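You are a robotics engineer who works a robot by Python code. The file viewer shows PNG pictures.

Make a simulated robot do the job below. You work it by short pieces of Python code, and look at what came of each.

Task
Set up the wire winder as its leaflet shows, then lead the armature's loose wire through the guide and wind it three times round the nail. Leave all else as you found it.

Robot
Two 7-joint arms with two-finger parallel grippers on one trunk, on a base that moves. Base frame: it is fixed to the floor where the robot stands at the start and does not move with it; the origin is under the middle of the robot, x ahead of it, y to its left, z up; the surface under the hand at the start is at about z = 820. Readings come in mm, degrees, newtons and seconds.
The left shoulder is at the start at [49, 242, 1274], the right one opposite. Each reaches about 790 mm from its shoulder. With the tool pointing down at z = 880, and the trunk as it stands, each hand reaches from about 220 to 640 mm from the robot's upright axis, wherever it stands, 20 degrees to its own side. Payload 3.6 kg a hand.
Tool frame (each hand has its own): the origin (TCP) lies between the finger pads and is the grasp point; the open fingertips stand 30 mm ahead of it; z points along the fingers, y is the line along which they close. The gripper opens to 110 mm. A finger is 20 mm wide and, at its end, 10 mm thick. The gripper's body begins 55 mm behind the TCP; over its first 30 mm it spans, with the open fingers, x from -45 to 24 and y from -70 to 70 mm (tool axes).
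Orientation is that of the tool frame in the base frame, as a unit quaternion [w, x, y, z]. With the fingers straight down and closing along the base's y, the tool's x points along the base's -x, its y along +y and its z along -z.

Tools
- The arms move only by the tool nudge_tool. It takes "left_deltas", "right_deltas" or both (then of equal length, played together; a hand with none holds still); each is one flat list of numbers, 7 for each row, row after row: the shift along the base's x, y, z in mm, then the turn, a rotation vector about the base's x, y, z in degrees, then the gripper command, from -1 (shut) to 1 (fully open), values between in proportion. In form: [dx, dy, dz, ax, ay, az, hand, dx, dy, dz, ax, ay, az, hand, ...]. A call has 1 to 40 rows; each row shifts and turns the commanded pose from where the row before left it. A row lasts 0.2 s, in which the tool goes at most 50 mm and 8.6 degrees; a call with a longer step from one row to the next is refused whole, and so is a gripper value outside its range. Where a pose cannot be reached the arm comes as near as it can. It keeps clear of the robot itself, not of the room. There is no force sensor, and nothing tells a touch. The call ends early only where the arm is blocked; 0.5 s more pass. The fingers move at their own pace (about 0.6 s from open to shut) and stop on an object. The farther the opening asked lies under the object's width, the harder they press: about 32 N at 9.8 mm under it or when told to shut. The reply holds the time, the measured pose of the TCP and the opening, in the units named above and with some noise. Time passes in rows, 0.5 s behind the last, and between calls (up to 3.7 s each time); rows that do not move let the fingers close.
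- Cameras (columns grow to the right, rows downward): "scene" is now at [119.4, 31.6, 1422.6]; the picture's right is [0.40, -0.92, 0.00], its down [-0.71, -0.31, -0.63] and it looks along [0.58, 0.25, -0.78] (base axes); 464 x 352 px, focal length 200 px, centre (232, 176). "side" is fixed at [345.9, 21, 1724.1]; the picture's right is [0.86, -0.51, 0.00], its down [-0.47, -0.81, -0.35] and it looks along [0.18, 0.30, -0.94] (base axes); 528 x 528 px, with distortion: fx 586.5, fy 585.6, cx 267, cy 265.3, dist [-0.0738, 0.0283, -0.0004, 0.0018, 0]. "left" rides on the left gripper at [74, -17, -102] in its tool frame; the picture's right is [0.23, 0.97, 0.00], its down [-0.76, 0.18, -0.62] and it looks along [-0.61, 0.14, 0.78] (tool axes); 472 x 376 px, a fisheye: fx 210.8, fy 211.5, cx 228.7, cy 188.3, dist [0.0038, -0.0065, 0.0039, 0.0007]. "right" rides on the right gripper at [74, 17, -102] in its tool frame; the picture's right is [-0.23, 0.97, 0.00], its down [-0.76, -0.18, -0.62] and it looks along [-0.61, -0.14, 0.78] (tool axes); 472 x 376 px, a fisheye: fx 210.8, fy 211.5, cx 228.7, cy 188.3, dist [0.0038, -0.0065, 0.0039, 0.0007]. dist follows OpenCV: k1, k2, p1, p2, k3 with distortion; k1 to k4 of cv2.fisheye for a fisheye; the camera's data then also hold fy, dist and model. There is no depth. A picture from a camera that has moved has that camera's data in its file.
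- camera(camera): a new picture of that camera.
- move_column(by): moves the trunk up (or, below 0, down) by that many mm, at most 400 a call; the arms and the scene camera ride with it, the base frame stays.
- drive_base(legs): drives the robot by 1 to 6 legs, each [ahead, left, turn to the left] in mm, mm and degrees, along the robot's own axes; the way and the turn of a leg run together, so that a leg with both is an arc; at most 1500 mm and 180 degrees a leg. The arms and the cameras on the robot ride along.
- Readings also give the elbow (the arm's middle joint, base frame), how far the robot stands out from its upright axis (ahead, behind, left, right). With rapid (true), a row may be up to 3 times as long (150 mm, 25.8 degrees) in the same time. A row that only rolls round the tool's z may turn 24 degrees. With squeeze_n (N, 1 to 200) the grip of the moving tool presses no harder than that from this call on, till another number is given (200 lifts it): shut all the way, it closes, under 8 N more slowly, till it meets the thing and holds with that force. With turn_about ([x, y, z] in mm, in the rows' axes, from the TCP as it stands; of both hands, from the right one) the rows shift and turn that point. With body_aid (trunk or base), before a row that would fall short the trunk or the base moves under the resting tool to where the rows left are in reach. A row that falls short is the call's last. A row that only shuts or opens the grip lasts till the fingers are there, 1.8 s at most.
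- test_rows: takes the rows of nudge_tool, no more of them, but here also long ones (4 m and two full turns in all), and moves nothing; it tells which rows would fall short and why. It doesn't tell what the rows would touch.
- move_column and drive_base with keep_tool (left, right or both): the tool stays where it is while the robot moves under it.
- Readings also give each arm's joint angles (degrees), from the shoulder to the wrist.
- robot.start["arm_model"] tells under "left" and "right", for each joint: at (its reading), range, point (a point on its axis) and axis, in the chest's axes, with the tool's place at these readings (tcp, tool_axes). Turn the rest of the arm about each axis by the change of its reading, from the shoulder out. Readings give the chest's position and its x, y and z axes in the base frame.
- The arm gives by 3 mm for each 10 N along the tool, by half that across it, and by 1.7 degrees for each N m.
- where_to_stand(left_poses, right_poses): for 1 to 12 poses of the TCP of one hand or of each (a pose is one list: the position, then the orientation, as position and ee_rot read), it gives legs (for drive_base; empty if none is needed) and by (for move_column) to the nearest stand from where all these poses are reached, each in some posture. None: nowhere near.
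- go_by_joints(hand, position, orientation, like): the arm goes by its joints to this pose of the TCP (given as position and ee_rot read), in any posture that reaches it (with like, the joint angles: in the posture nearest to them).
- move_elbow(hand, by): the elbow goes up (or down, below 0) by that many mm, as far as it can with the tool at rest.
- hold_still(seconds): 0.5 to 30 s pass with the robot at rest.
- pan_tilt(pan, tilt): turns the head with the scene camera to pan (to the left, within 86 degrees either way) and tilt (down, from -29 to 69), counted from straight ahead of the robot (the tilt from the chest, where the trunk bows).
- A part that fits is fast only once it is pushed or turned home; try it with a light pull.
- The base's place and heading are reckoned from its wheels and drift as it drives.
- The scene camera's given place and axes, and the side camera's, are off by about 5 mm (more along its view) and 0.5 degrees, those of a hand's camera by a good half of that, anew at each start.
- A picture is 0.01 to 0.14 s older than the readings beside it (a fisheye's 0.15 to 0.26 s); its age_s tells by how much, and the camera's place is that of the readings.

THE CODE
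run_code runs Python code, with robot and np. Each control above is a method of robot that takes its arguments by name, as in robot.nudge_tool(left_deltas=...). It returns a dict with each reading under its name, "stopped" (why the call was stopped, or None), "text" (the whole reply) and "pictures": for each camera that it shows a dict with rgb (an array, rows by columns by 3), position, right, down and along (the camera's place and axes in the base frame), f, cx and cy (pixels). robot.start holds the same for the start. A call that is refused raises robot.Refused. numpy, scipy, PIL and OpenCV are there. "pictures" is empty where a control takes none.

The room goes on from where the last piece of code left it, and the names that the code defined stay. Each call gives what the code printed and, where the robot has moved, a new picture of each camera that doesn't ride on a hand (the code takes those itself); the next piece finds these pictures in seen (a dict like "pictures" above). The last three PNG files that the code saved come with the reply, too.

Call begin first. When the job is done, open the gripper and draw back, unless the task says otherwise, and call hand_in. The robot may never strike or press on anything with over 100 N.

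Request:
begin()

```text
The code runs in /workdir/runs/start0.
clock: 0.0
left_position: [324.7, 485.2, 1136.6]
left_ee_rot: [0.0, 0.0, 1.0, 0.0]
left_grip_width: 110.2
left_joint angles: [-24.9, 82.1, 44.9, 115.2, 140.9, -135.6, 71.1]
left_elbow: [53.6, 555.7, 1244.3]
right_position: [282.8, 33.8, 1061.1]
right_ee_rot: [0.0, 0.0, 1.0, 0.001]
right_grip_width: 110.0
right_joint angles: [96.1, 5.7, -95.5, 117.5, -122.8, 101.9, -99.9]
right_elbow: [362.6, -245.1, 1279.3]
trunk travel left (down, up): [-389.0, 374.0]
robot x, y, heading: [-0.5, -1.0, 0.1]
stands out: [424.0, 270.0, 617.0, 308.0]
chest position: [29.7, 0.9, 1274.9]
chest axes: [[0.9968, 0.0, -0.0799], [0.0, 1.0, -0.0002], [0.0799, 0.0002, 0.9968]]
head pan, tilt: [23.5, 50.9]
at 0 s; pictures: scene, side
```

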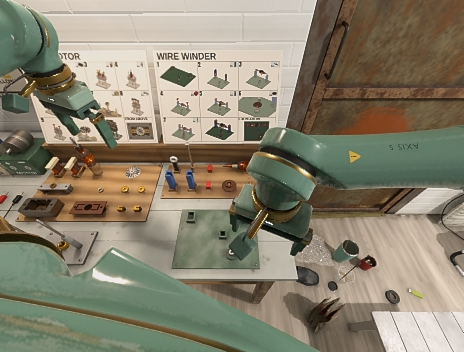

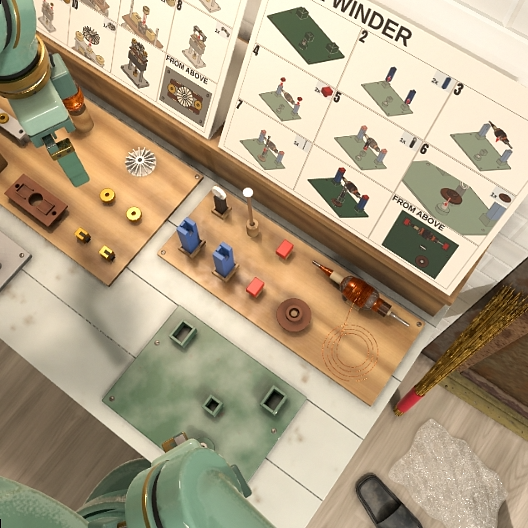

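```python
from PIL import Image
import cv2, json
print(robot.start.keys())
print(robot.start['arm_model'])
def save(img, name, s=1, crop=None):
    if isinstance(img, dict): img = img['rgb']
    if crop is not None:
        x0,y0,x1,y1 = crop
        img = img[y0:y1,x0:x1]
    im = cv2.resize(np.ascontiguousarray(img), None, fx=s, fy=s, interpolation=cv2.INTER_CUBIC)
    Image.fromarray(im).save(name)
P = robot.start['pictures']
for k,v in P.items():
    print(k, {kk:vv for kk,vv in v.items() if kk!='rgb'})
save(P['side'],'a.png',4,(210,0,528,300))
r = robot.camera(camera='right')
print(r['text'])
save(r['pictures']['right'],'b.png',2)
r = robot.camera(camera='left')
save(r['pictures']['left'],'c.png',2)
print({kk:vv for kk,vv in r['pictures']['left'].items() if kk!='rgb'})
```

```text
dict_keys(['stopped', 'text', 'clock', 'left_position', 'left_ee_rot', 'left_grip_width', 'left_joint angles', 'left_elbow', 'right_position', 'right_ee_rot', 'right_grip_width', 'right_joint angles', 'right_elbow', 'trunk travel left (down, up)', 'robot x, y, heading', 'stands out', 'chest position', 'chest axes', 'head pan, tilt', 'pictures', 'arm_model'])
{'left': {'at': [-24.93, 82.07, 44.86, 115.19, 140.86, -135.57, 71.08], 'range': [[-66.0, 170.0], [-23.0, 147.0], [-147.0, 147.0], [2.0, 144.0], [-164.0, 164.0], [-164.0, 164.0], [-172.0, 172.0]], 'point': [[19.5, 173.4, 0.3], [19.5, 241.4, 0.3], [14.1, 334.1, -11.4], [28.7, 553.3, -28.9], [119.2, 549.9, 4.8], [290.2, 484.6, 74.6], [294.6, 484.6, 19.8]], 'axis': [[0.0, -1.0, -0.0002], [0.907, 0.0001, -0.4212], [0.0581, -0.9905, 0.1249], [0.3441, -0.0975, -0.9339], [-0.8728, 0.3335, -0.3564], [-0.8569, -0.2802, 0.4328], [-0.0802, -0.0001, 0.9968]], 'slides': [False, False, False, False, False, False, False], 'tcp': [305.4, 484.6, -114.8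], 'tool_axes': [[-0.9968, 0.0009, -0.0802], [0.0009, 1.0, 0.0002], [0.0802, 0.0001, -0.9968]]}, 'right': {'at': [96.12, 5.7, -95.53, 117.45, -122.76, 101.89, -99.9], 'range': [[-66.0, 170.0], [-23.0, 147.0], [-147.0, 147.0], [2.0, 144.0], [-164.0, 164.0], [-164.0, 164.0], [-172.0, 172.0]], 'point': [[19.5, -174.0, 0.2], [19.5, -242.0, 0.2], [112.1, -251.3, 10.1], [331.4, -244.1, 30.9], [325.3, -148.2, 21.0], [254.8, 32.9, -3.4], [259.2, 33.0, -58.2]], 'axis': [[0.0, -1.0, -0.0002], [0.1069, 0.0002, -0.9943], [0.9894, -0.0993, 0.1063], [-0.0969, 0.0957, 0.9907], [-0.3597, 0.9247, -0.1245], [-0.8103, 0.1494, -0.5667], [0.0799, 0.0004, -0.9968]], 'slides': [False, False, False, False, False, False, False], 'tcp': [270.0, 33.0, -192.8], 'tool_axes': [[-0.9968, 0.0004, -0.08], [0.0004, 1.0, 0.0005], [0.0799, 0.0004, -0.9968]]}}
scene {'position': array([ 119.4,   31.6, 1422.6]), 'right': array([ 3.986e-01, -9.171e-01,  1.000e-04]), 'down': array([-0.712 , -0.3095, -0.6303]), 'along': array([ 0.5781,  0.2512, -0.7764]), 'f': 199.8, 'cx': 232.0, 'cy': 176.0, 'age_s': 0.033}
right {'position': array([ 210.4,   50.9, 1164.4]), 'right': array([ 0.2274,  0.9738, -0.    ]), 'down': array([ 0.7617, -0.1778,  0.6231]), 'along': array([ 0.6067, -0.1417, -0.7822]), 'f': 210.8, 'cx': 228.7, 'cy': 188.3, 'fy': 211.5, 'dist': array([ 0.0038, -0.0065,  0.0039,  0.0007]), 'model': 'fisheye', 'age_s': 0.246}
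left {'position': array([ 251. ,  465.6, 1236.9]), 'right': array([-2.264e-01,  9.740e-01, -3.000e-04]), 'down': array([0.7626, 0.1775, 0.6221]), 'along': array([ 0.606 ,  0.1406, -0.7829]), 'f': 210.8, 'cx': 228.7, 'cy': 188.3, 'fy': 211.5, 'dist': array([ 0.0038, -0.0065,  0.0039,  0.0007]), 'model': 'fisheye', 'age_s': 0.17}
side {'position': array([ 345.9,   21. , 1724.1]), 'right': array([ 0.8627, -0.5058,  0.    ]), 'down': array([-0.4739, -0.8084, -0.3492]), 'along': array([ 0.1766,  0.3013, -0.937 ]), 'f': 586.5, 'cx': 267.0, 'cy': 265.3, 'fy': 585.6, 'dist': array([-0.0738,  0.0283, -0.0004,  0.0018,  0.    ]), 'model': 'radial', 'age_s': 0.03}
taken
{'position': array([ 251. ,  465.6, 1236.9]), 'right': array([-2.264e-01,  9.740e-01, -3.000e-04]), 'down': array([0.7626, 0.1775, 0.6221]), 'along': array([ 0.606 ,  0.1406, -0.7829]), 'f': 210.8, 'cx': 228.7, 'cy': 188.3, 'fy': 211.5, 'dist': array([ 0.0038, -0.0065,  0.0039,  0.0007]), 'model': 'fisheye', 'age_s': 0.17}
at 0 s; pictures: a.png, b.png, c.png
```

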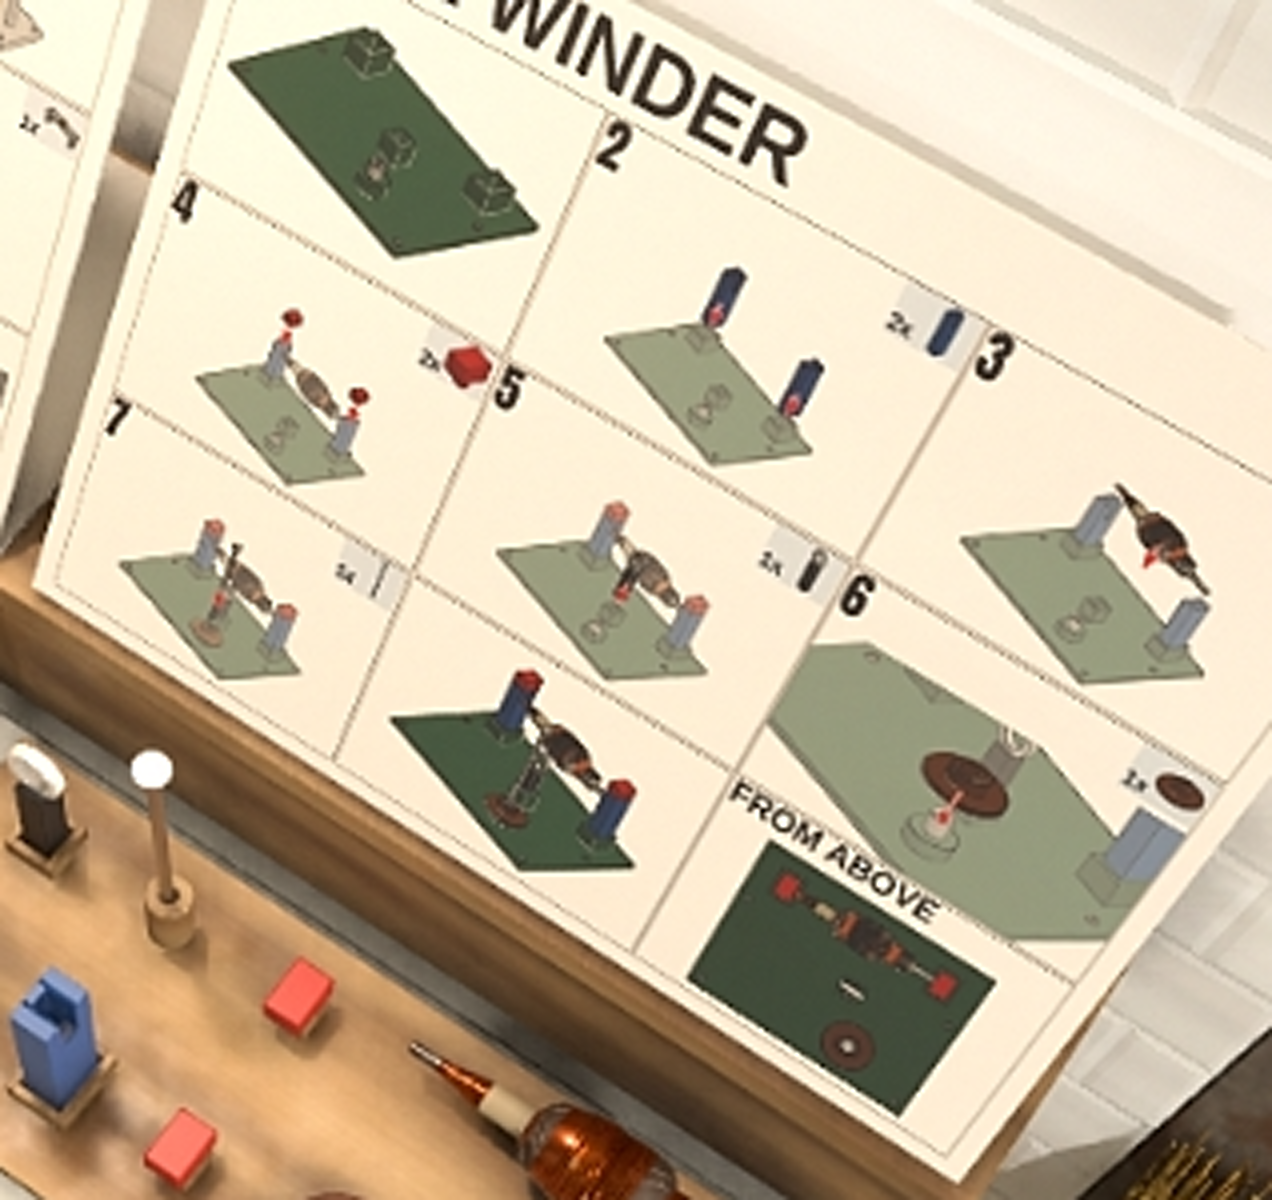

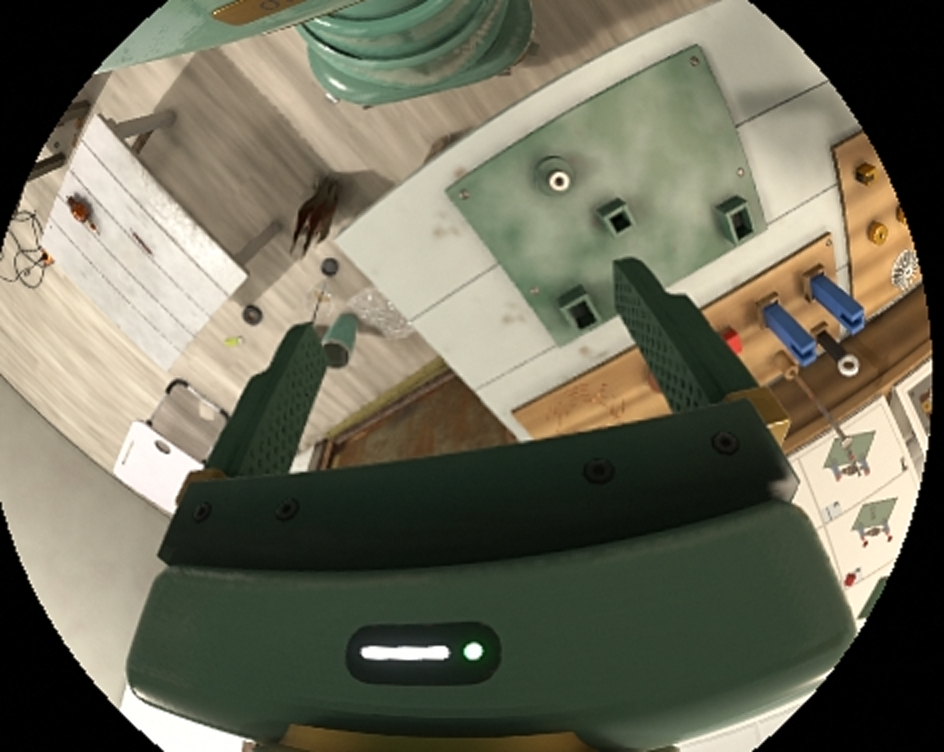

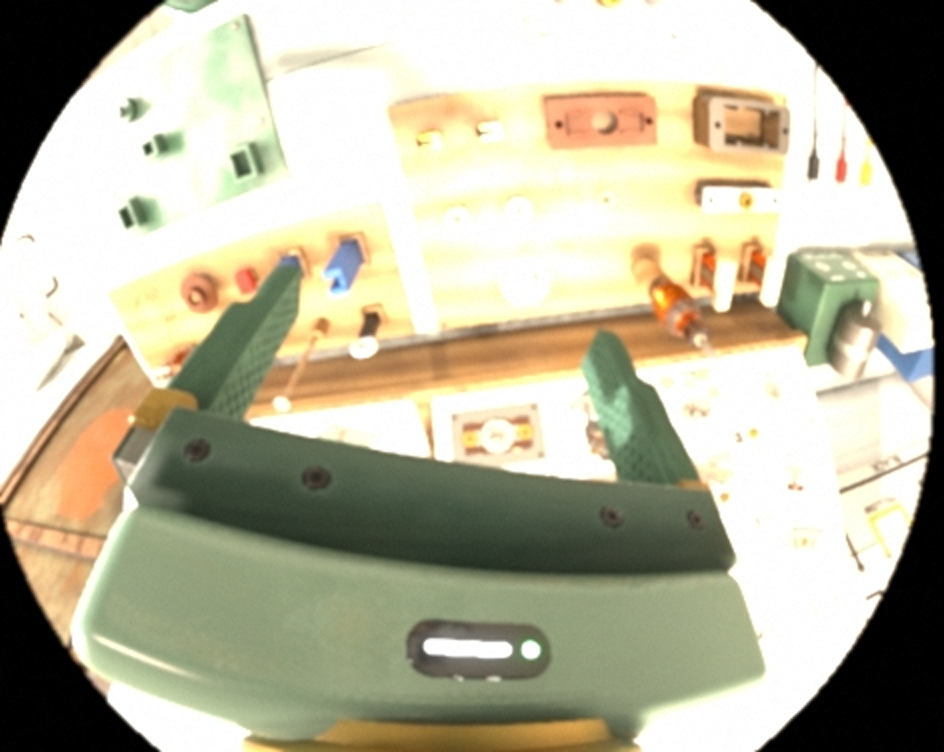

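```python
from scipy.spatial.transform import Rotation as Rot
np.set_printoptions(precision=2, suppress=True, linewidth=160)
def Rm(c):
    M = np.array([c['right'],c['down'],c['along']],float)
    u,s,vt = np.linalg.svd(M); return u@vt
def Kd(c):
    return np.array([[c['f'],0,c['cx']],[0,c.get('fy',c['f']),c['cy']],[0,0,1.]])
def proj(c, X):
    X = np.atleast_2d(np.array(X,float))
    p = (X-c['position'])@Rm(c).T
    m = c.get('model')
    if m=='fisheye':
        r = np.hypot(p[:,0],p[:,1])+1e-12; th = np.arctan2(r,p[:,2]); k=c['dist']
        td = th*(1+k[0]*th**2+k[1]*th**4+k[2]*th**6+k[3]*th**8)
        x = p[:,0]/r*td; y = p[:,1]/r*td
    else:
        x = p[:,0]/p[:,2]; y=p[:,1]/p[:,2]
        if m=='radial':
            k1,k2,p1,p2,k3=c['dist']; r2=x*x+y*y; d=1+k1*r2+k2*r2**2+k3*r2**3
            x,y = x*d+2*p1*x*y+p2*(r2+2*x*x), y*d+p1*(r2+2*y*y)+2*p2*x*y
    return np.stack([c['f']*x+c['cx'], c.get('fy',c['f'])*y+c['cy']],1)
def ray(c,u,v):
    x=(u-c['cx'])/c['f']; y=(v-c['cy'])/c.get('fy',c['f'])
    m=c.get('model')
    if m=='fisheye':
        td=np.hypot(x,y)+1e-12; th=td; k=c['dist']
        for i in range(20): th = td/(1+k[0]*th**2+k[1]*th**4+k[2]*th**6+k[3]*th**8)
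        d=np.array([x/td*np.sin(th),y/td*np.sin(th),np.cos(th)])
    elif m=='radial':
        p=cv2.undistortPoints(np.array([[[u,v]]],float),Kd(c),np.array(c['dist']))[0,0]
        d=np.array([p[0],p[1],1])
    else: d=np.array([x,y,1])
    d=Rm(c).T@d
    return d/np.linalg.norm(d)
def atz(c,u,v,z):
    d=ray(c,u,v); p=np.array(c['position']); return p+d*(z-p[2])/d[2]
def tri(obs):
    A=np.zeros((3,3));b=np.zeros(3)
    for c,u,v in obs:
        d=ray(c,u,v);M=np.eye(3)-np.outer(d,d);A+=M;b+=M@c['position']
    X=np.linalg.solve(A,b)
    return X,[np.round(proj(c,X)[0]-[u,v],1) for c,u,v in obs]
S=P['side']
for n,(u,v,z) in dict(sockL=(181,330,845),sockR=(274,401,845),sockG=(212,404,845),pl1=(178,307,825),pl2=(104,398,825),pl3=(307,403,825),postA=(187,222,900),postB=(223,249,900),guide=(219,192,900),nail=(248,192,950),cap1=(285,248,840),cap2=(255,286,840),washer=(293,314,840),arm1=(313,262,850),arm2=(410,325,850),coil=(350,350,826)).items():
    print(n,atz(S,u,v,z))
save(S,'a.png',4,(140,160,440,430))
save(P['scene'],'b.png',6,(140,40,300,280))
```

```text
sockL [343.32 278.76 845.  ]
sockR [412.02 113.51 845.  ]
sockG [330.67 155.87 845.  ]
pl1 [356.61 320.57 825.  ]
pl2 [191.7  249.33 825.  ]
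pl3 [454.97  87.82 825.  ]
postA [430.7  410.21 900.  ]
postB [457.02 342.5  900.  ]
guide [498.37 430.74 900.  ]
nail [526.14 384.1  950.  ]
cap1 [553.   316.39 840.  ]
cap2 [478.32 284.58 840.  ]
washer [506.44 214.62 840.  ]
arm1 [576.74 269.8  850.  ]
arm2 [650.69 106.1  850.  ]
coil [555.23 123.13 826.  ]
at 0 s; pictures: a.png, b.png
```

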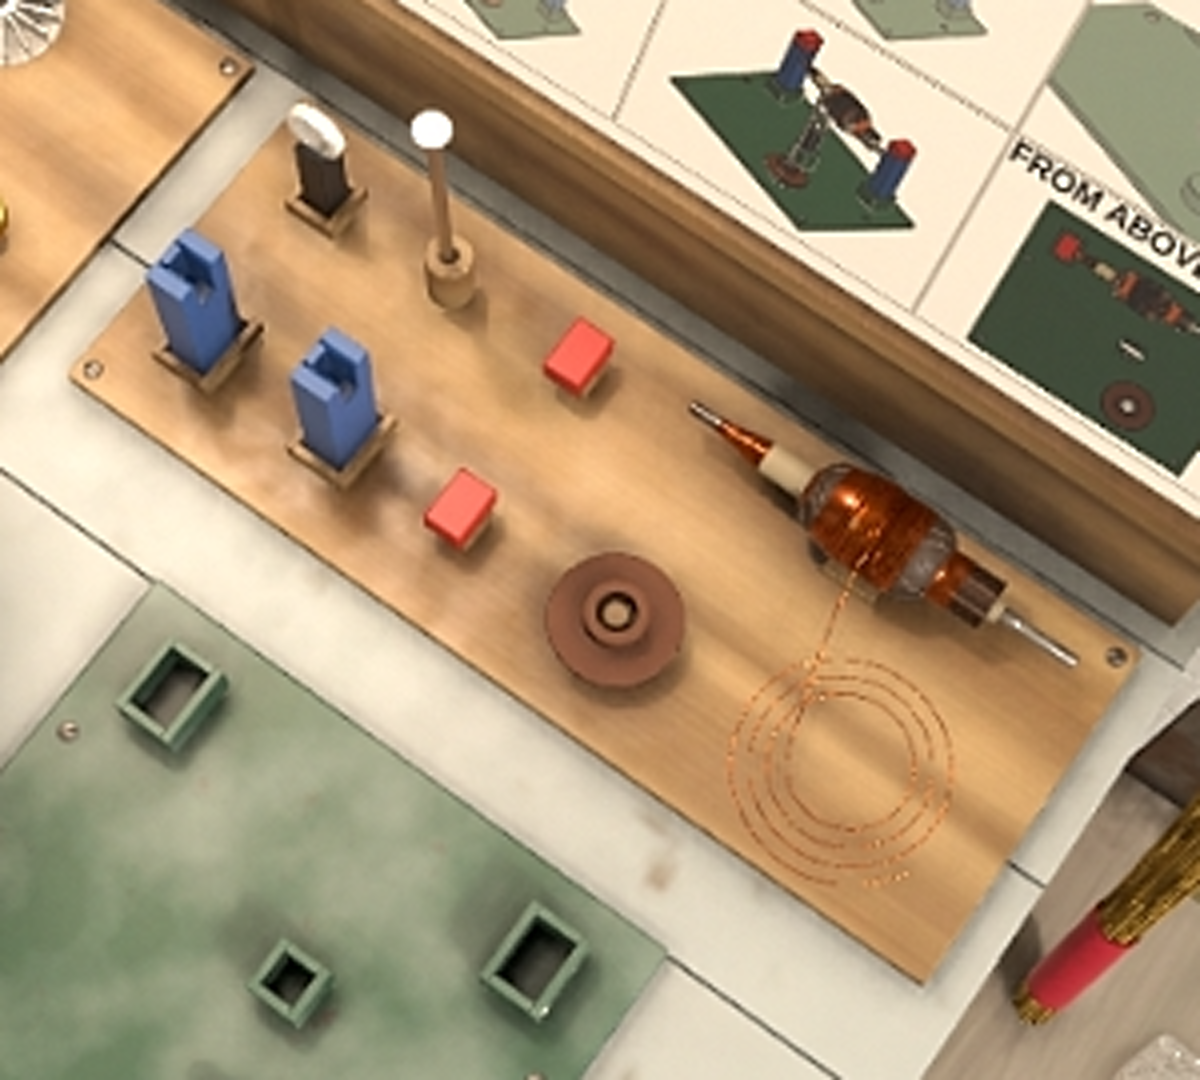

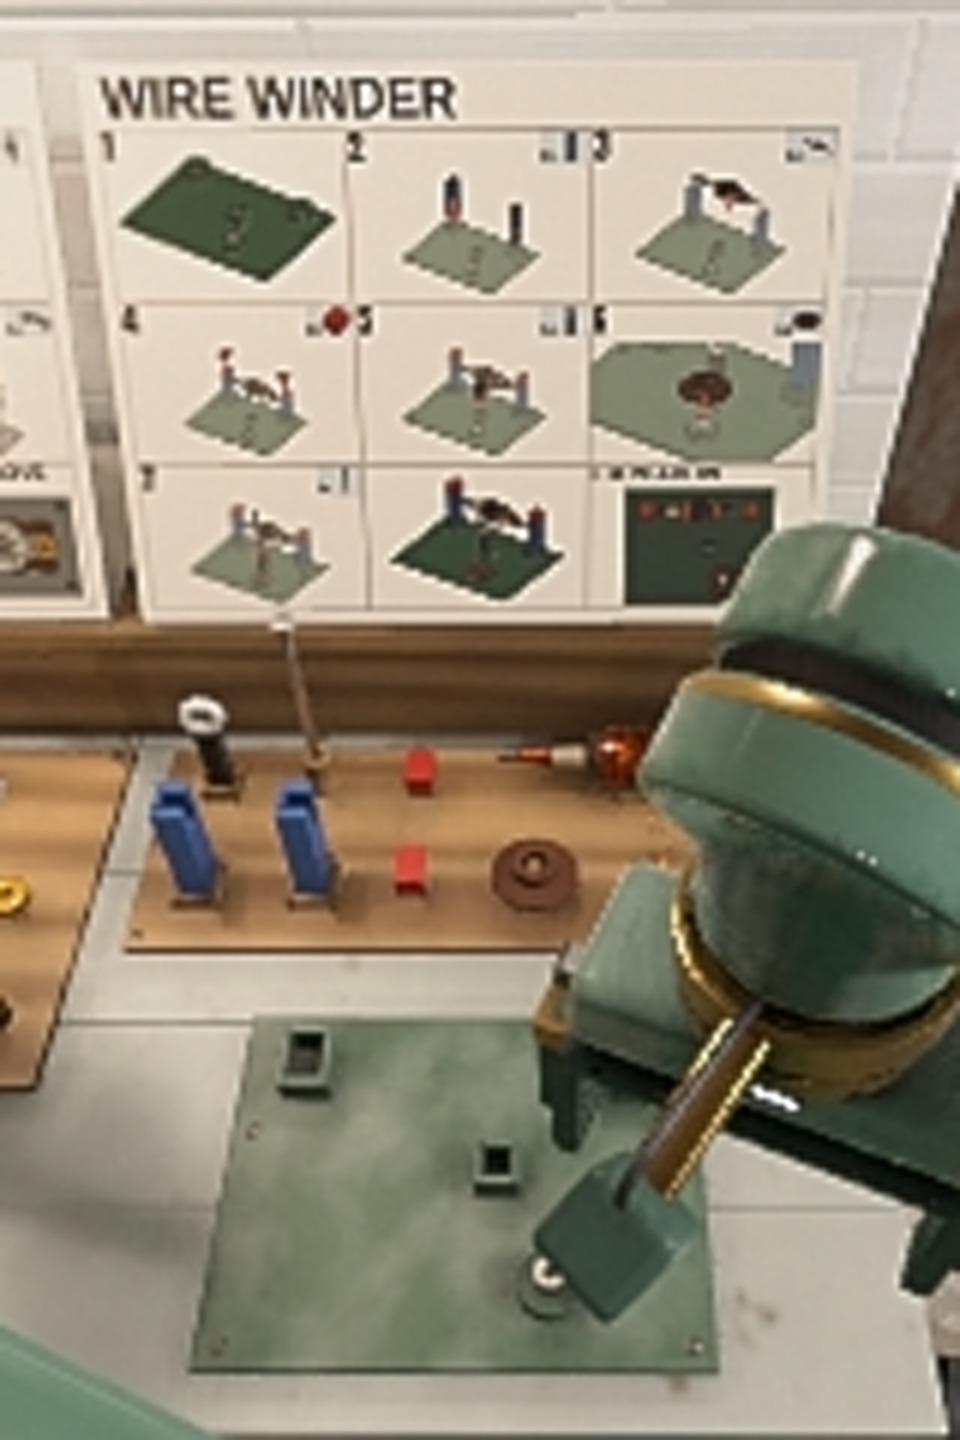

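```python
C=P['scene']
def sc(x,y): return (C,140+(x+.5)/6-.5,40+(y+.5)/6-.5)
def sd(x,y): return (S,140+(x+.5)/4-.5,160+(y+.5)/4-.5)
def sl(x,y): return (S,210+(x+.5)/4-.5,(y+.5)/4-.5)
for n,o in dict(nailtop=[sc(282,624),sd(432,129)],ring=[sc(203,713),sd(316,129)],cap1=[sc(420,762),sd(578,353)],cap2=[sc(411,860),sd(460,505)],washer=[sc(535,860),sd(617,612)],
    armL=[sc(499,756),sd(693,407)],sockL=[sc(305,1050),sd(172,695)],sockG=[sc(496,1160),sd(290,982)],plate=[sc(254,1018),sd(157,580)],board=[sc(125,950),sd(70,375)],
    leafBL=[sc(143,622),sl(33,587)],leafTR=[sc(835,130),sl(1330,510)],leaf2=[sc(347,129),sl(607,117)]).items():
    print(n,*tri(o))
print(atz(C,130,279,820),atz(C,297,281,820))
print(atz(S,309,524,820),atz(S,400,400,820), atz(S,0,345,820), atz(S,150,470,820))
r=robot.hold_still(seconds=0.5); print(r['text'])
```

```text
nailtop [520.52 372.11 974.05] [array([-0.3, -0.1]), array([0.6, 0.5])]
ring [498.31 429.34 900.84] [array([-0.4, -0.1]), array([0.7, 0.6])]
cap1 [547.69 310.64 858.46] [array([-0.1, -0. ]), array([0.2, 0.2])]
cap2 [474.78 278.19 861.62] [array([-0.1, -0. ]), array([0.2, 0.2])]
washer [505.13 211.6  859.71] [array([0., 0.]), array([-0. , -0.1])]
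armL [576.38 269.37 853.2 ] [array([-0.1, -0. ]), array([0.2, 0.2])]
sockL [342.71 268.89 862.41] [array([0.4, 0.1]), array([-0.6, -0.5])]
sockG [330.09 153.55 856.85] [array([0.3, 0.1]), array([-0.4, -0.5])]
plate [359.82 319.83 833.07] [array([-0.3, -0. ]), array([0.4, 0.3])]
board [369.81 416.83 828.69] [array([-0.5, -0.1]), array([0.9, 0.6])]
leafBL [531.44 488.79 925.33] [array([-0.4, -0.1]), array([0.7, 0.5])]
leafTR [ 809.85  178.75 1159.25] [array([-3., -1.]), array([5.6, 6.9])]
leaf2 [ 711.15  412.08 1156.25] [array([-0.5, -0.2]), array([1. , 0.8])]
[123.53 337.91 820.  ] [300.9  -82.57 820.  ]
[367.85 -59.66 820.  ] [580.06  19.79 820.  ] [ 80.58 409.8  820.  ] [204.65 121.06 820.  ]
clock: 0.5
left_position: [324.7, 485.2, 1136.6]
left_ee_rot: [0.0, 0.0, 1.0, 0.0]
left_grip_width: 110.2
left_joint angles: [-24.9, 82.1, 44.9, 115.2, 140.9, -135.6, 71.1]
left_elbow: [53.6, 555.7, 1244.3]
right_position: [282.9, 33.8, 1061.1]
right_ee_rot: [0.0, 0.0, 1.0, 0.001]
right_grip_width: 110.0
right_joint angles: [96.1, 5.7, -95.5, 117.4, -122.8, 101.9, -99.9]
right_elbow: [362.6, -245.1, 1279.3]
trunk travel left (down, up): [-389.0, 374.0]
robot x, y, heading: [-0.5, -1.0, 0.1]
stands out: [424.0, 270.0, 617.0, 308.0]
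chest position: [29.7, 0.9, 1274.9]
chest axes: [[0.9968, 0.0, -0.0799], [0.0, 1.0, -0.0002], [0.0799, 0.0002, 0.9968]]
head pan, tilt: [23.5, 50.9]
at 1 s; pictures: scene, side
```

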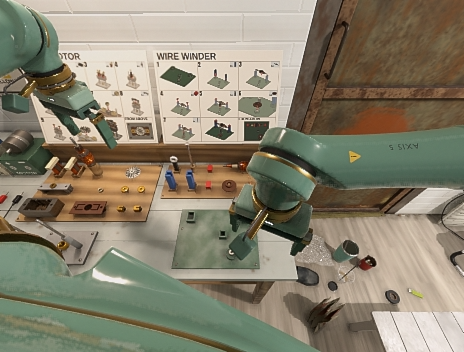

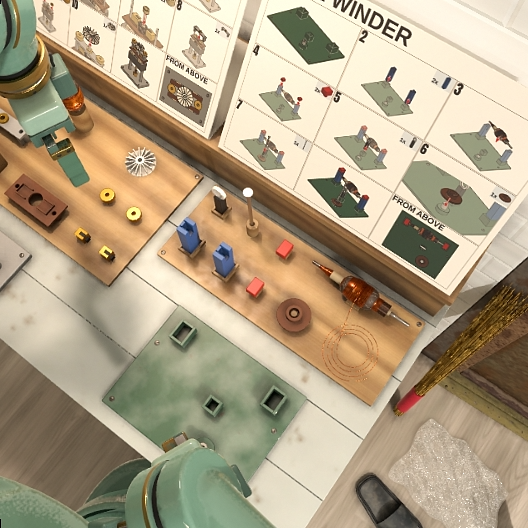

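```python
TH=np.radians(22.9)
RT=Rot.from_rotvec([0,0,TH]).as_matrix()
def B(p): return RT@np.array(p,float)      # bench -> base
def T(p): return RT.T@np.array(p,float)    # base -> bench
ST={}
def upd(r):
    for k,v in r.items():
        if k not in('pictures','text'): ST[k]=v
    if r.get('stopped'): print('STOPPED:',r['stopped'])
    return r
upd(r)
def q2R(q): return Rot.from_quat([q[1],q[2],q[3],q[0]]).as_matrix()
def R2q(R):
    q=Rot.from_matrix(R).as_quat(); return [float(q[3]),float(q[0]),float(q[1]),float(q[2])]
def pose(h): return T(ST[h+'_position']), RT.T@q2R(ST[h+'_ee_rot'])
RD=np.array([[-1,0,0],[0,1,0],[0,0,-1.]])
def rx(a): return Rot.from_euler('x',a,degrees=True).as_matrix()
def ry(a): return Rot.from_euler('y',a,degrees=True).as_matrix()
def rz(a): return Rot.from_euler('z',a,degrees=True).as_matrix()
def ori(yaw=0,pitch=0,roll=0):
    # pitch>0: fingers point forward (away from camera side) ; in bench frame
    return rz(yaw)@ry(-pitch)@rx(roll)@RD
def camT(c):
    c=dict(c)
    for k in('position','right','down','along'): c[k]=T(c[k])
    return c
imgs=[]
for pan,tilt in[(70,69),(-60,69),(0,69)]:
    upd(robot.pan_tilt(pan=pan,tilt=tilt))
    imgs.append(robot.camera(camera='scene')['pictures']['scene']['rgb'])
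save(np.hstack(imgs),'a.png',1.3)
def ws(poses,h='right'):
    L=[list(map(float,B(p)))+R2q(RT@R) for p,R in poses]
    r=robot.where_to_stand(**{h+'_poses':L}); print(r['text'])
ws([((626,202,900),ori()),((624,140,1000),ori()),((300,-10,900),ori()),((620,-80,860),ori()),((300,-10,1050),ori())])
```

```text
legs: [[-75.0, 375.0, 0.0], [0.0, 0.0, 60.0]]
by: -100.0
at 6 s; pictures: scene, side, a.png
```

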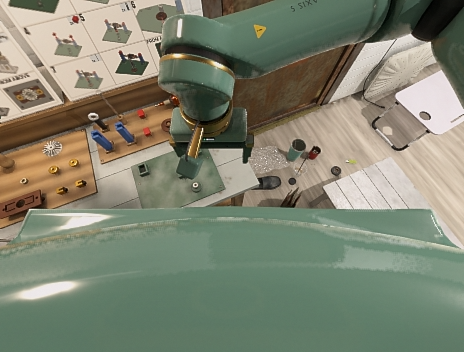

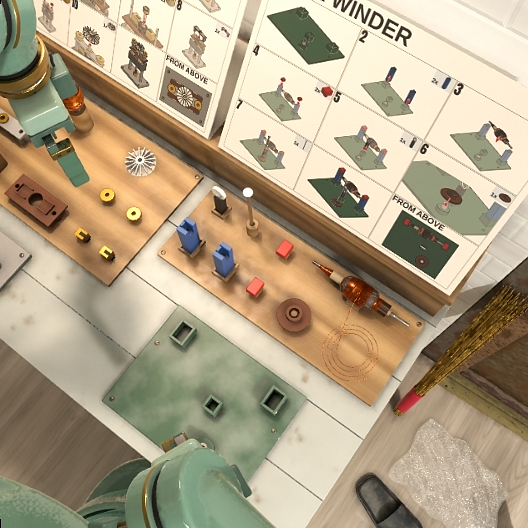

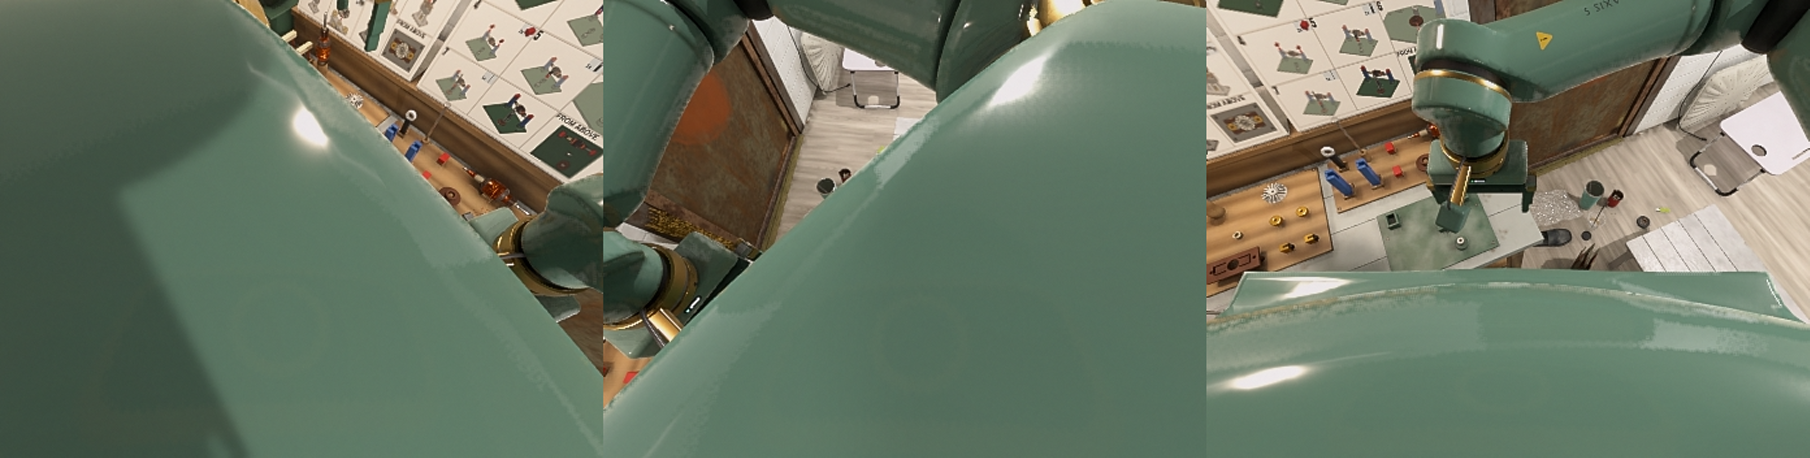

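```python
GR={'left':1.0,'right':1.0}
def mkrows(p0,R0,p1,R1,g,step=40,astep=8,n=None):
    d=B(np.array(p1,float)-p0); rv=B(Rot.from_matrix(R1@R0.T).as_rotvec(degrees=True))
    if n is None: n=max(1,int(np.ceil(max(np.linalg.norm(d)/step,np.linalg.norm(rv)/astep))))
    return [list(map(float,d/n))+list(map(float,rv/n))+[float(g)] for i in range(n)]
def send(h,rows,**kw):
    r=None
    for i in range(0,len(rows),40):
        r=upd(robot.nudge_tool(**{h+'_deltas':[x for row in rows[i:i+40] for x in row]},**kw))
        if r.get('stopped'): break
    return r
def show(h):
    p,R=pose(h); e=Rot.from_matrix(R@RD.T).as_euler('ZYX',degrees=True)
    print(h,'p',p,'yaw,pitch,roll',e*[1,-1,1],'w',ST[h+'_grip_width'],'j',ST[h+'_joint angles'])
def go(h,p=None,R=None,g=None,step=40,astep=8,via=[],quiet=False,**kw):
    p0,R0=pose(h)
    if g is not None: GR[h]=g
    rows=[]
    for (pp,RR) in list(via)+[(p,R)]:
        pp=p0 if pp is None else np.array(pp,float); RR=R0 if RR is None else RR
        rows+=mkrows(p0,R0,pp,RR,GR[h],step,astep); p0,R0=pp,RR
    r=send(h,rows,**kw)
    if not quiet: show(h)
    return r
def test(h,wps):
    p0,R0=pose(h); rows=[]
    for pp,RR in wps:
        rows+=mkrows(p0,R0,np.array(pp,float),RR,GR[h],n=1); p0,R0=np.array(pp,float),RR
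    r=robot.test_rows(**{h+'_deltas':[x for row in rows for x in row]}); print(r['text']); return r
def snap(cam='right',wait=0):
    if wait: upd(robot.hold_still(seconds=wait))
    c=camT(robot.camera(camera=cam)['pictures'][cam])
    return c
def up(c): return c['rgb'][::-1,::-1]
upd(robot.pan_tilt(pan=15,tilt=50))
show('right')
go('right',(230,0,1061),ori(0,-30))
c=snap('right',0.5); save(up(c),'a.png',2)
```

```text
right p [ 273.76  -78.95 1061.1 ] yaw,pitch,roll [-22.9   -0.     0.11] w 110.0 j [96.1, 5.7, -95.5, 117.5, -122.8, 101.9, -99.9]
right p [ 230.49   -0.2  1061.2 ] yaw,pitch,roll [ -0.09 -30.18  -0.06] w 110.0 j [90.9, -10.3, -95.7, 95.1, -99.1, 108.9, -133.6]
at 9 s; pictures: scene, side, a.png
```

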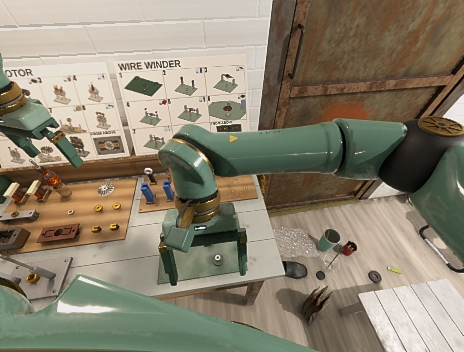

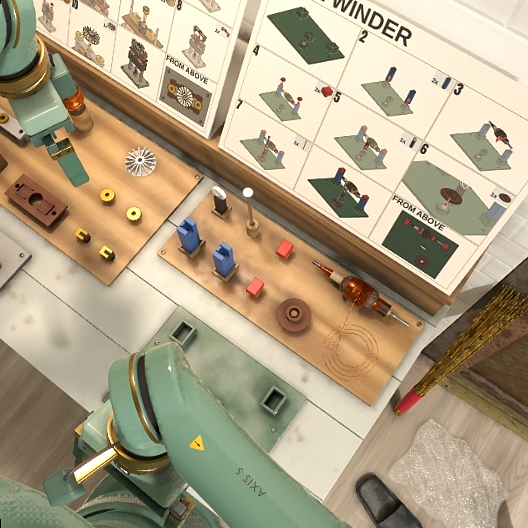

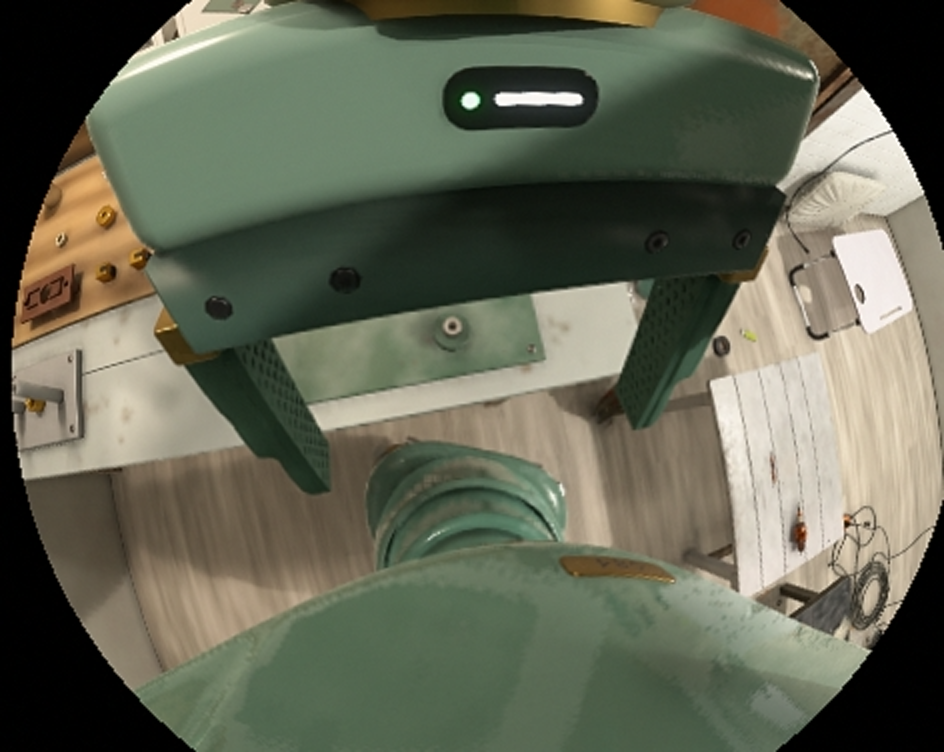

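```python
go('right',(290,-60,1100),ori(0,0))
d=B((0,180,0))
r=upd(robot.drive_base(legs=[[float(d[0]),float(d[1]),0],[0,0,22.8]])); print(r['text'])
show('right');show('left')
upd(robot.pan_tilt(pan=-10,tilt=50))
ws([((626,202,900),ori()),((624,140,1000),ori()),((300,-10,900),ori()),((620,-80,860),ori()),((300,-10,1050),ori())])
```

```text
right p [ 289.78  -60.53 1100.9 ] yaw,pitch,roll [ 0.28  0.09 -0.14] w 110.0 j [103.1, 1.9, -93.1, 112.1, -114.9, 101.7, -125.2]
clock: 13.9
left_position: [40.1, 741.9, 1137.4]
left_ee_rot: [0.0, -0.197, 0.98, 0.0]
left_grip_width: 110.2
left_joint angles: [-24.9, 82.1, 45.3, 115.2, 141.5, -136.1, 71.5]
left_elbow: [-234.4, 699.6, 1244.3]
right_position: [175.0, 333.4, 1100.2]
right_ee_rot: [-0.001, -0.39, 0.921, -0.002]
right_grip_width: 110.0
right_joint angles: [103.1, 1.8, -93.2, 112.0, -114.8, 101.8, -125.2]
right_elbow: [347.3, 103.0, 1314.1]
trunk travel left (down, up): [-387.0, 376.0]
robot x, y, heading: [-70.8, 167.8, 22.9]
stands out: [425.0, 304.0, 617.0, 299.0]
chest position: [-43.6, 179.6, 1274.6]
chest axes: [[0.919, 0.3859, -0.0812], [-0.3872, 0.922, 0.0], [0.0748, 0.0314, 0.9967]]
head pan, tilt: [15.1, 49.9]
right p [ 290.94  239.03 1100.2 ] yaw,pitch,roll [23.   -0.19 -0.17] w 110.0 j [103.1, 1.8, -93.2, 112.0, -114.8, 101.8, -125.2]
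left p [ 325.63  667.82 1137.4 ] yaw,pitch,roll [-0.17 -0.    0.  ] w 110.2 j [-24.9, 82.1, 45.3, 115.2, 141.5, -136.1, 71.5]
legs: [[75.0, 225.0, 0.0], [0.0, 0.0, 30.0]]
by: -100.0
at 15 s; pictures: scene, side
```

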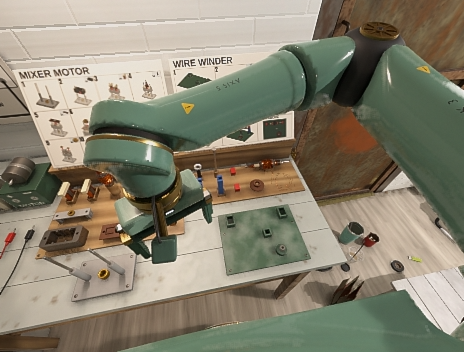

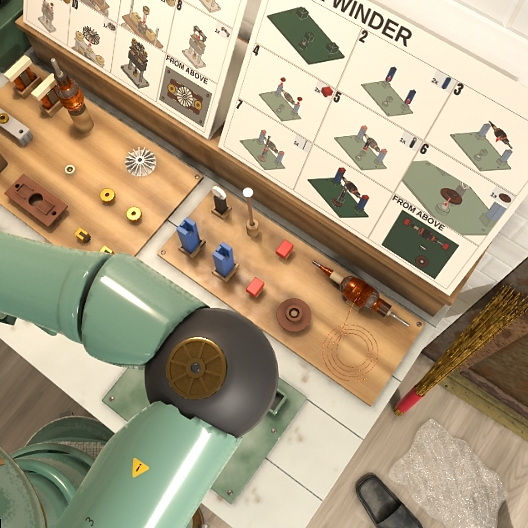

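```python
for p in [(556,210,900),(626,202,900),(624,140,970),(624,140,1050),(620,-80,860),(420,114,920),(300,-10,880)]:
    print(p); test('right',[((400,100,1050),ori()),(p,ori())])
```

```text
(556, 210, 900)
every row is in reach
(626, 202, 900)
right hand would fall short: row 2 (row 2: joint 7 at its end (1 is at the shoulder); short by 59.0 mm and 0.0 degrees; the last pose is in reach with the trunk moved by -250.0 mm; with body_aid the robot looks for a place from which the rows are in reach)
(624, 140, 970)
right hand would fall short: row 2 (row 2: joint 7 at its end (1 is at the shoulder); short by 23.0 mm and 0.0 degrees; the last pose is in reach with the trunk moved by -50.0 mm; with body_aid the robot looks for a place from which the rows are in reach)
(624, 140, 1050)
right hand would fall short: row 2 (row 2: joint 7 at its end (1 is at the shoulder); short by 20.0 mm and 0.0 degrees; the last pose is in reach with the trunk moved by -50.0 mm; with body_aid the robot looks for a place from which the rows are in reach)
(620, -80, 860)
right hand would fall short: row 2 (row 2: joint 7 at its end (1 is at the shoulder); short by 55.0 mm and 0.0 degrees; the last pose is in reach with the trunk moved by -100.0 mm; with body_aid the robot looks for a place from which the rows are in reach)
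(420, 114, 920)
every row is in reach
(300, -10, 880)
every row is in reach
at 15 s; pictures: scene, side
```

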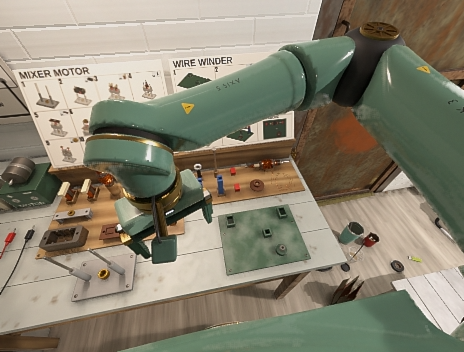

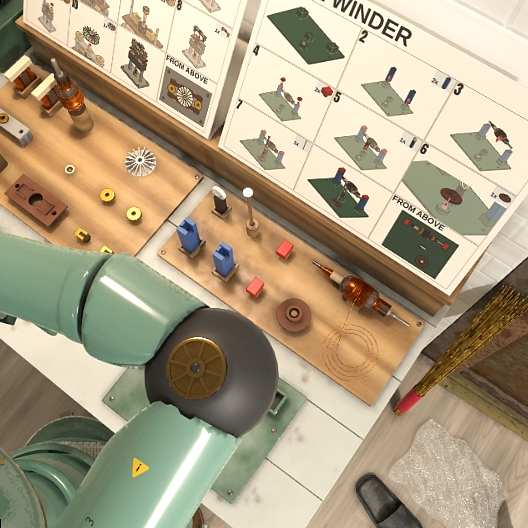

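```python
def unup(c,x,y,s=2,crop=(0,0)):
    H,W=c['rgb'].shape[:2]
    return W-1-((x+.5)/s-.5+crop[0]), H-1-((y+.5)/s-.5+crop[1])
for px in[(470,405),(470,445),(470,462),(470,495),(470,525),(368,490),(565,492)]:
    print(px,[atz(c,*unup(c,*px),z) for z in(820,600,300)])
AM=robot.start['arm_model']
def fk(h,q):
    m=AM[h]; R=np.eye(3); t=np.zeros(3); pts=[]
    for i in range(7):
        a=np.array(m['axis'][i]); a=a/np.linalg.norm(a); p=np.array(m['point'][i])
        pts.append(R@p+t)
        Ri=Rot.from_rotvec(a*np.radians(q[i]-m['at'][i])).as_matrix()
        t=R@(p-Ri@p)+t; R=R@Ri
    return R@np.array(m['tcp'])+t, R@np.array(m['tool_axes']).T, np.array(pts)
def chest(): return T(ST['chest position']), RT.T@np.array(ST['chest axes']).T
def fkT(h,q):
    cp,cR=chest(); p,R,pts=fk(h,q); return cp+cR@p, cR@R, cp+pts@cR.T
print(fkT('right',ST['right_joint angles']),pose('right'))
```

```text
(470, 405) [array([242.91, -18.05, 820.  ]), array([257.77, -39.07, 600.  ]), array([278.05, -67.74, 300.  ])]
(470, 445) [array([208.62, -11.17, 820.  ]), array([202.99, -28.08, 600.  ]), array([195.32, -51.14, 300.  ])]
(470, 462) [array([194.08,  -8.23, 820.  ]), array([179.75, -23.38, 600.  ]), array([160.21, -44.05, 300.  ])]
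(470, 495) [array([165.65,  -2.44, 820.  ]), array([134.32, -14.13, 600.  ]), array([ 91.6 , -30.07, 300.  ])]
(470, 525) [array([139.33,   2.97, 820.  ]), array([ 92.26,  -5.49, 600.  ]), array([ 28.08, -17.02, 300.  ])]
(368, 490) [array([186.42,  84.18, 820.  ]), array([167.51, 124.29, 600.  ]), array([141.73, 178.99, 300.  ])]
(565, 492) [array([148.73, -86.69, 820.  ]), array([ 107.28, -148.76,  600.  ]), array([  50.77, -233.39,  300.  ])]
(array([ 290.  ,  238.16, 1101.71]), array([[-0.92, -0.39,  0.  ],
       [-0.39,  0.92, -0.01],
       [ 0.  , -0.01, -1.  ]]), array([[  48.44,    8.65, 1273.25],
       [  48.23,  -59.35, 1273.27],
       [ 140.75,  -62.58, 1286.99],
       [ 357.91,  -40.99, 1317.73],
       [ 354.58,   55.37, 1311.71],
       [ 289.69,  239.09, 1291.71],
       [ 289.78,  238.89, 1236.74]])) (array([ 290.76,  239.1 , 1100.2 ]), array([[-0.92, -0.39, -0.  ],
       [-0.39,  0.92, -0.  ],
       [ 0.  , -0.  , -1.  ]]))
at 15 s; pictures: none, as the robot has not moved
```

```python
go('left',(290,660,1230),ori(0))
go('right',(380,60,1150),ori(-10))
r=upd(robot.drive_base(legs=[[45,0,0]])); 
r=upd(robot.move_column(by=-100)); print(r['text'])
show('right');show('left')
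test('right',[((600,60,1130),ori(0,50))])
```

```text
left p [ 297.97  660.94 1209.5 ] yaw,pitch,roll [-0.17 -0.    0.  ] w 110.2 j [-48.7, 84.1, 79.5, 116.9, 164.1, -153.7, 88.3]
right p [ 379.92   59.56 1149.  ] yaw,pitch,roll [-9.93  0.21 -0.14] w 110.0 j [108.0, 36.3, -93.5, 118.5, -113.0, 108.0, -123.0]
clock: 21.7
left_position: [61.1, 744.5, 1105.9]
left_ee_rot: [-0.001, -0.197, 0.98, -0.001]
left_grip_width: 110.2
left_joint angles: [-63.8, 79.8, 98.6, 120.9, 163.3, -150.3, 84.9]
left_elbow: [-199.0, 714.6, 1176.0]
right_position: [368.2, 220.8, 1050.9]
right_ee_rot: [0.003, -0.113, 0.994, 0.0]
right_grip_width: 110.0
right_joint angles: [115.5, 37.1, -96.1, 124.3, -109.5, 103.9, -116.8]
right_elbow: [433.6, -61.3, 1255.8]
trunk travel left (down, up): [-293.0, 470.0]
robot x, y, heading: [-27.9, 187.1, 22.6]
stands out: [437.0, 283.0, 615.0, 470.0]
chest position: [20.5, 207.4, 1182.9]
chest axes: [[0.9115, 0.3827, -0.151], [-0.3871, 0.922, -0.0001], [0.1391, 0.0585, 0.9885]]
head pan, tilt: [-9.9, 49.9]
right p [ 425.1    60.12 1050.9 ] yaw,pitch,roll [-9.93  0.34 -0.04] w 110.0 j [115.5, 37.1, -96.1, 124.3, -109.5, 103.9, -116.8]
left p [ 345.99  662.05 1105.9 ] yaw,pitch,roll [-0.17 -0.13 -0.09] w 110.2 j [-63.8, 79.8, 98.6, 120.9, 163.3, -150.3, 84.9]
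every row is in reach
at 22 s; pictures: scene, side
```

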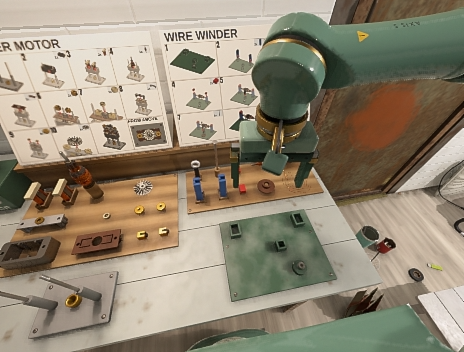

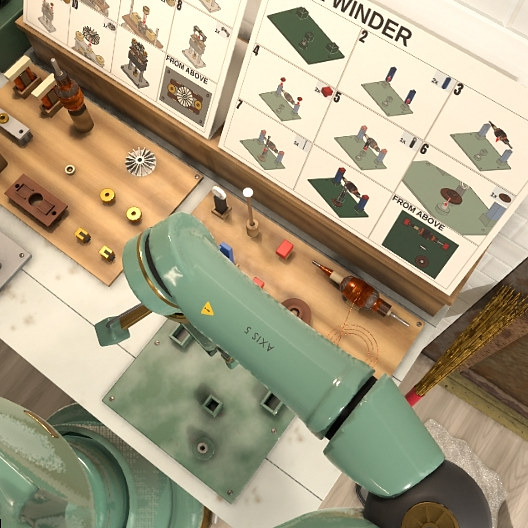

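```python
def rect(c,center,ex,ey,w,h,ppm):
    xs=(np.arange(int(w*ppm))+.5)/ppm-w/2; ys=(np.arange(int(h*ppm))+.5)/ppm-h/2
    X,Y=np.meshgrid(xs,ys)
    Pp=np.array(center,float)+X[...,None]*np.array(ex,float)+Y[...,None]*np.array(ey,float)
    uv=proj(c,Pp.reshape(-1,3)).reshape(X.shape+(2,)).astype(np.float32)
    return cv2.remap(np.ascontiguousarray(c['rgb']),uv[...,0],uv[...,1],cv2.INTER_CUBIC)
LE=np.array([0.505,0,0.863])
def leaf(c,v,s,w=280,h=200,ppm=4.5): return rect(c,np.array([680,v,925])+s*LE,(0,-1,0),-LE,w,h,ppm)
go('right',(690,-30,1100),ori(-10,60),via=[((560,20,1120),ori(-10,40))])
c1=snap('right',0.5); save(up(c1),'a.png',2); save(leaf(c1,-10,90),'b.png')
```

```text
right p [ 689.62  -30.66 1098.6 ] yaw,pitch,roll [-9.82 59.35 -0.45] w 110.0 j [117.5, 39.2, -111.6, 104.6, -162.7, 80.1, -111.3]
at 24 s; pictures: scene, side, a.png, b.png
```

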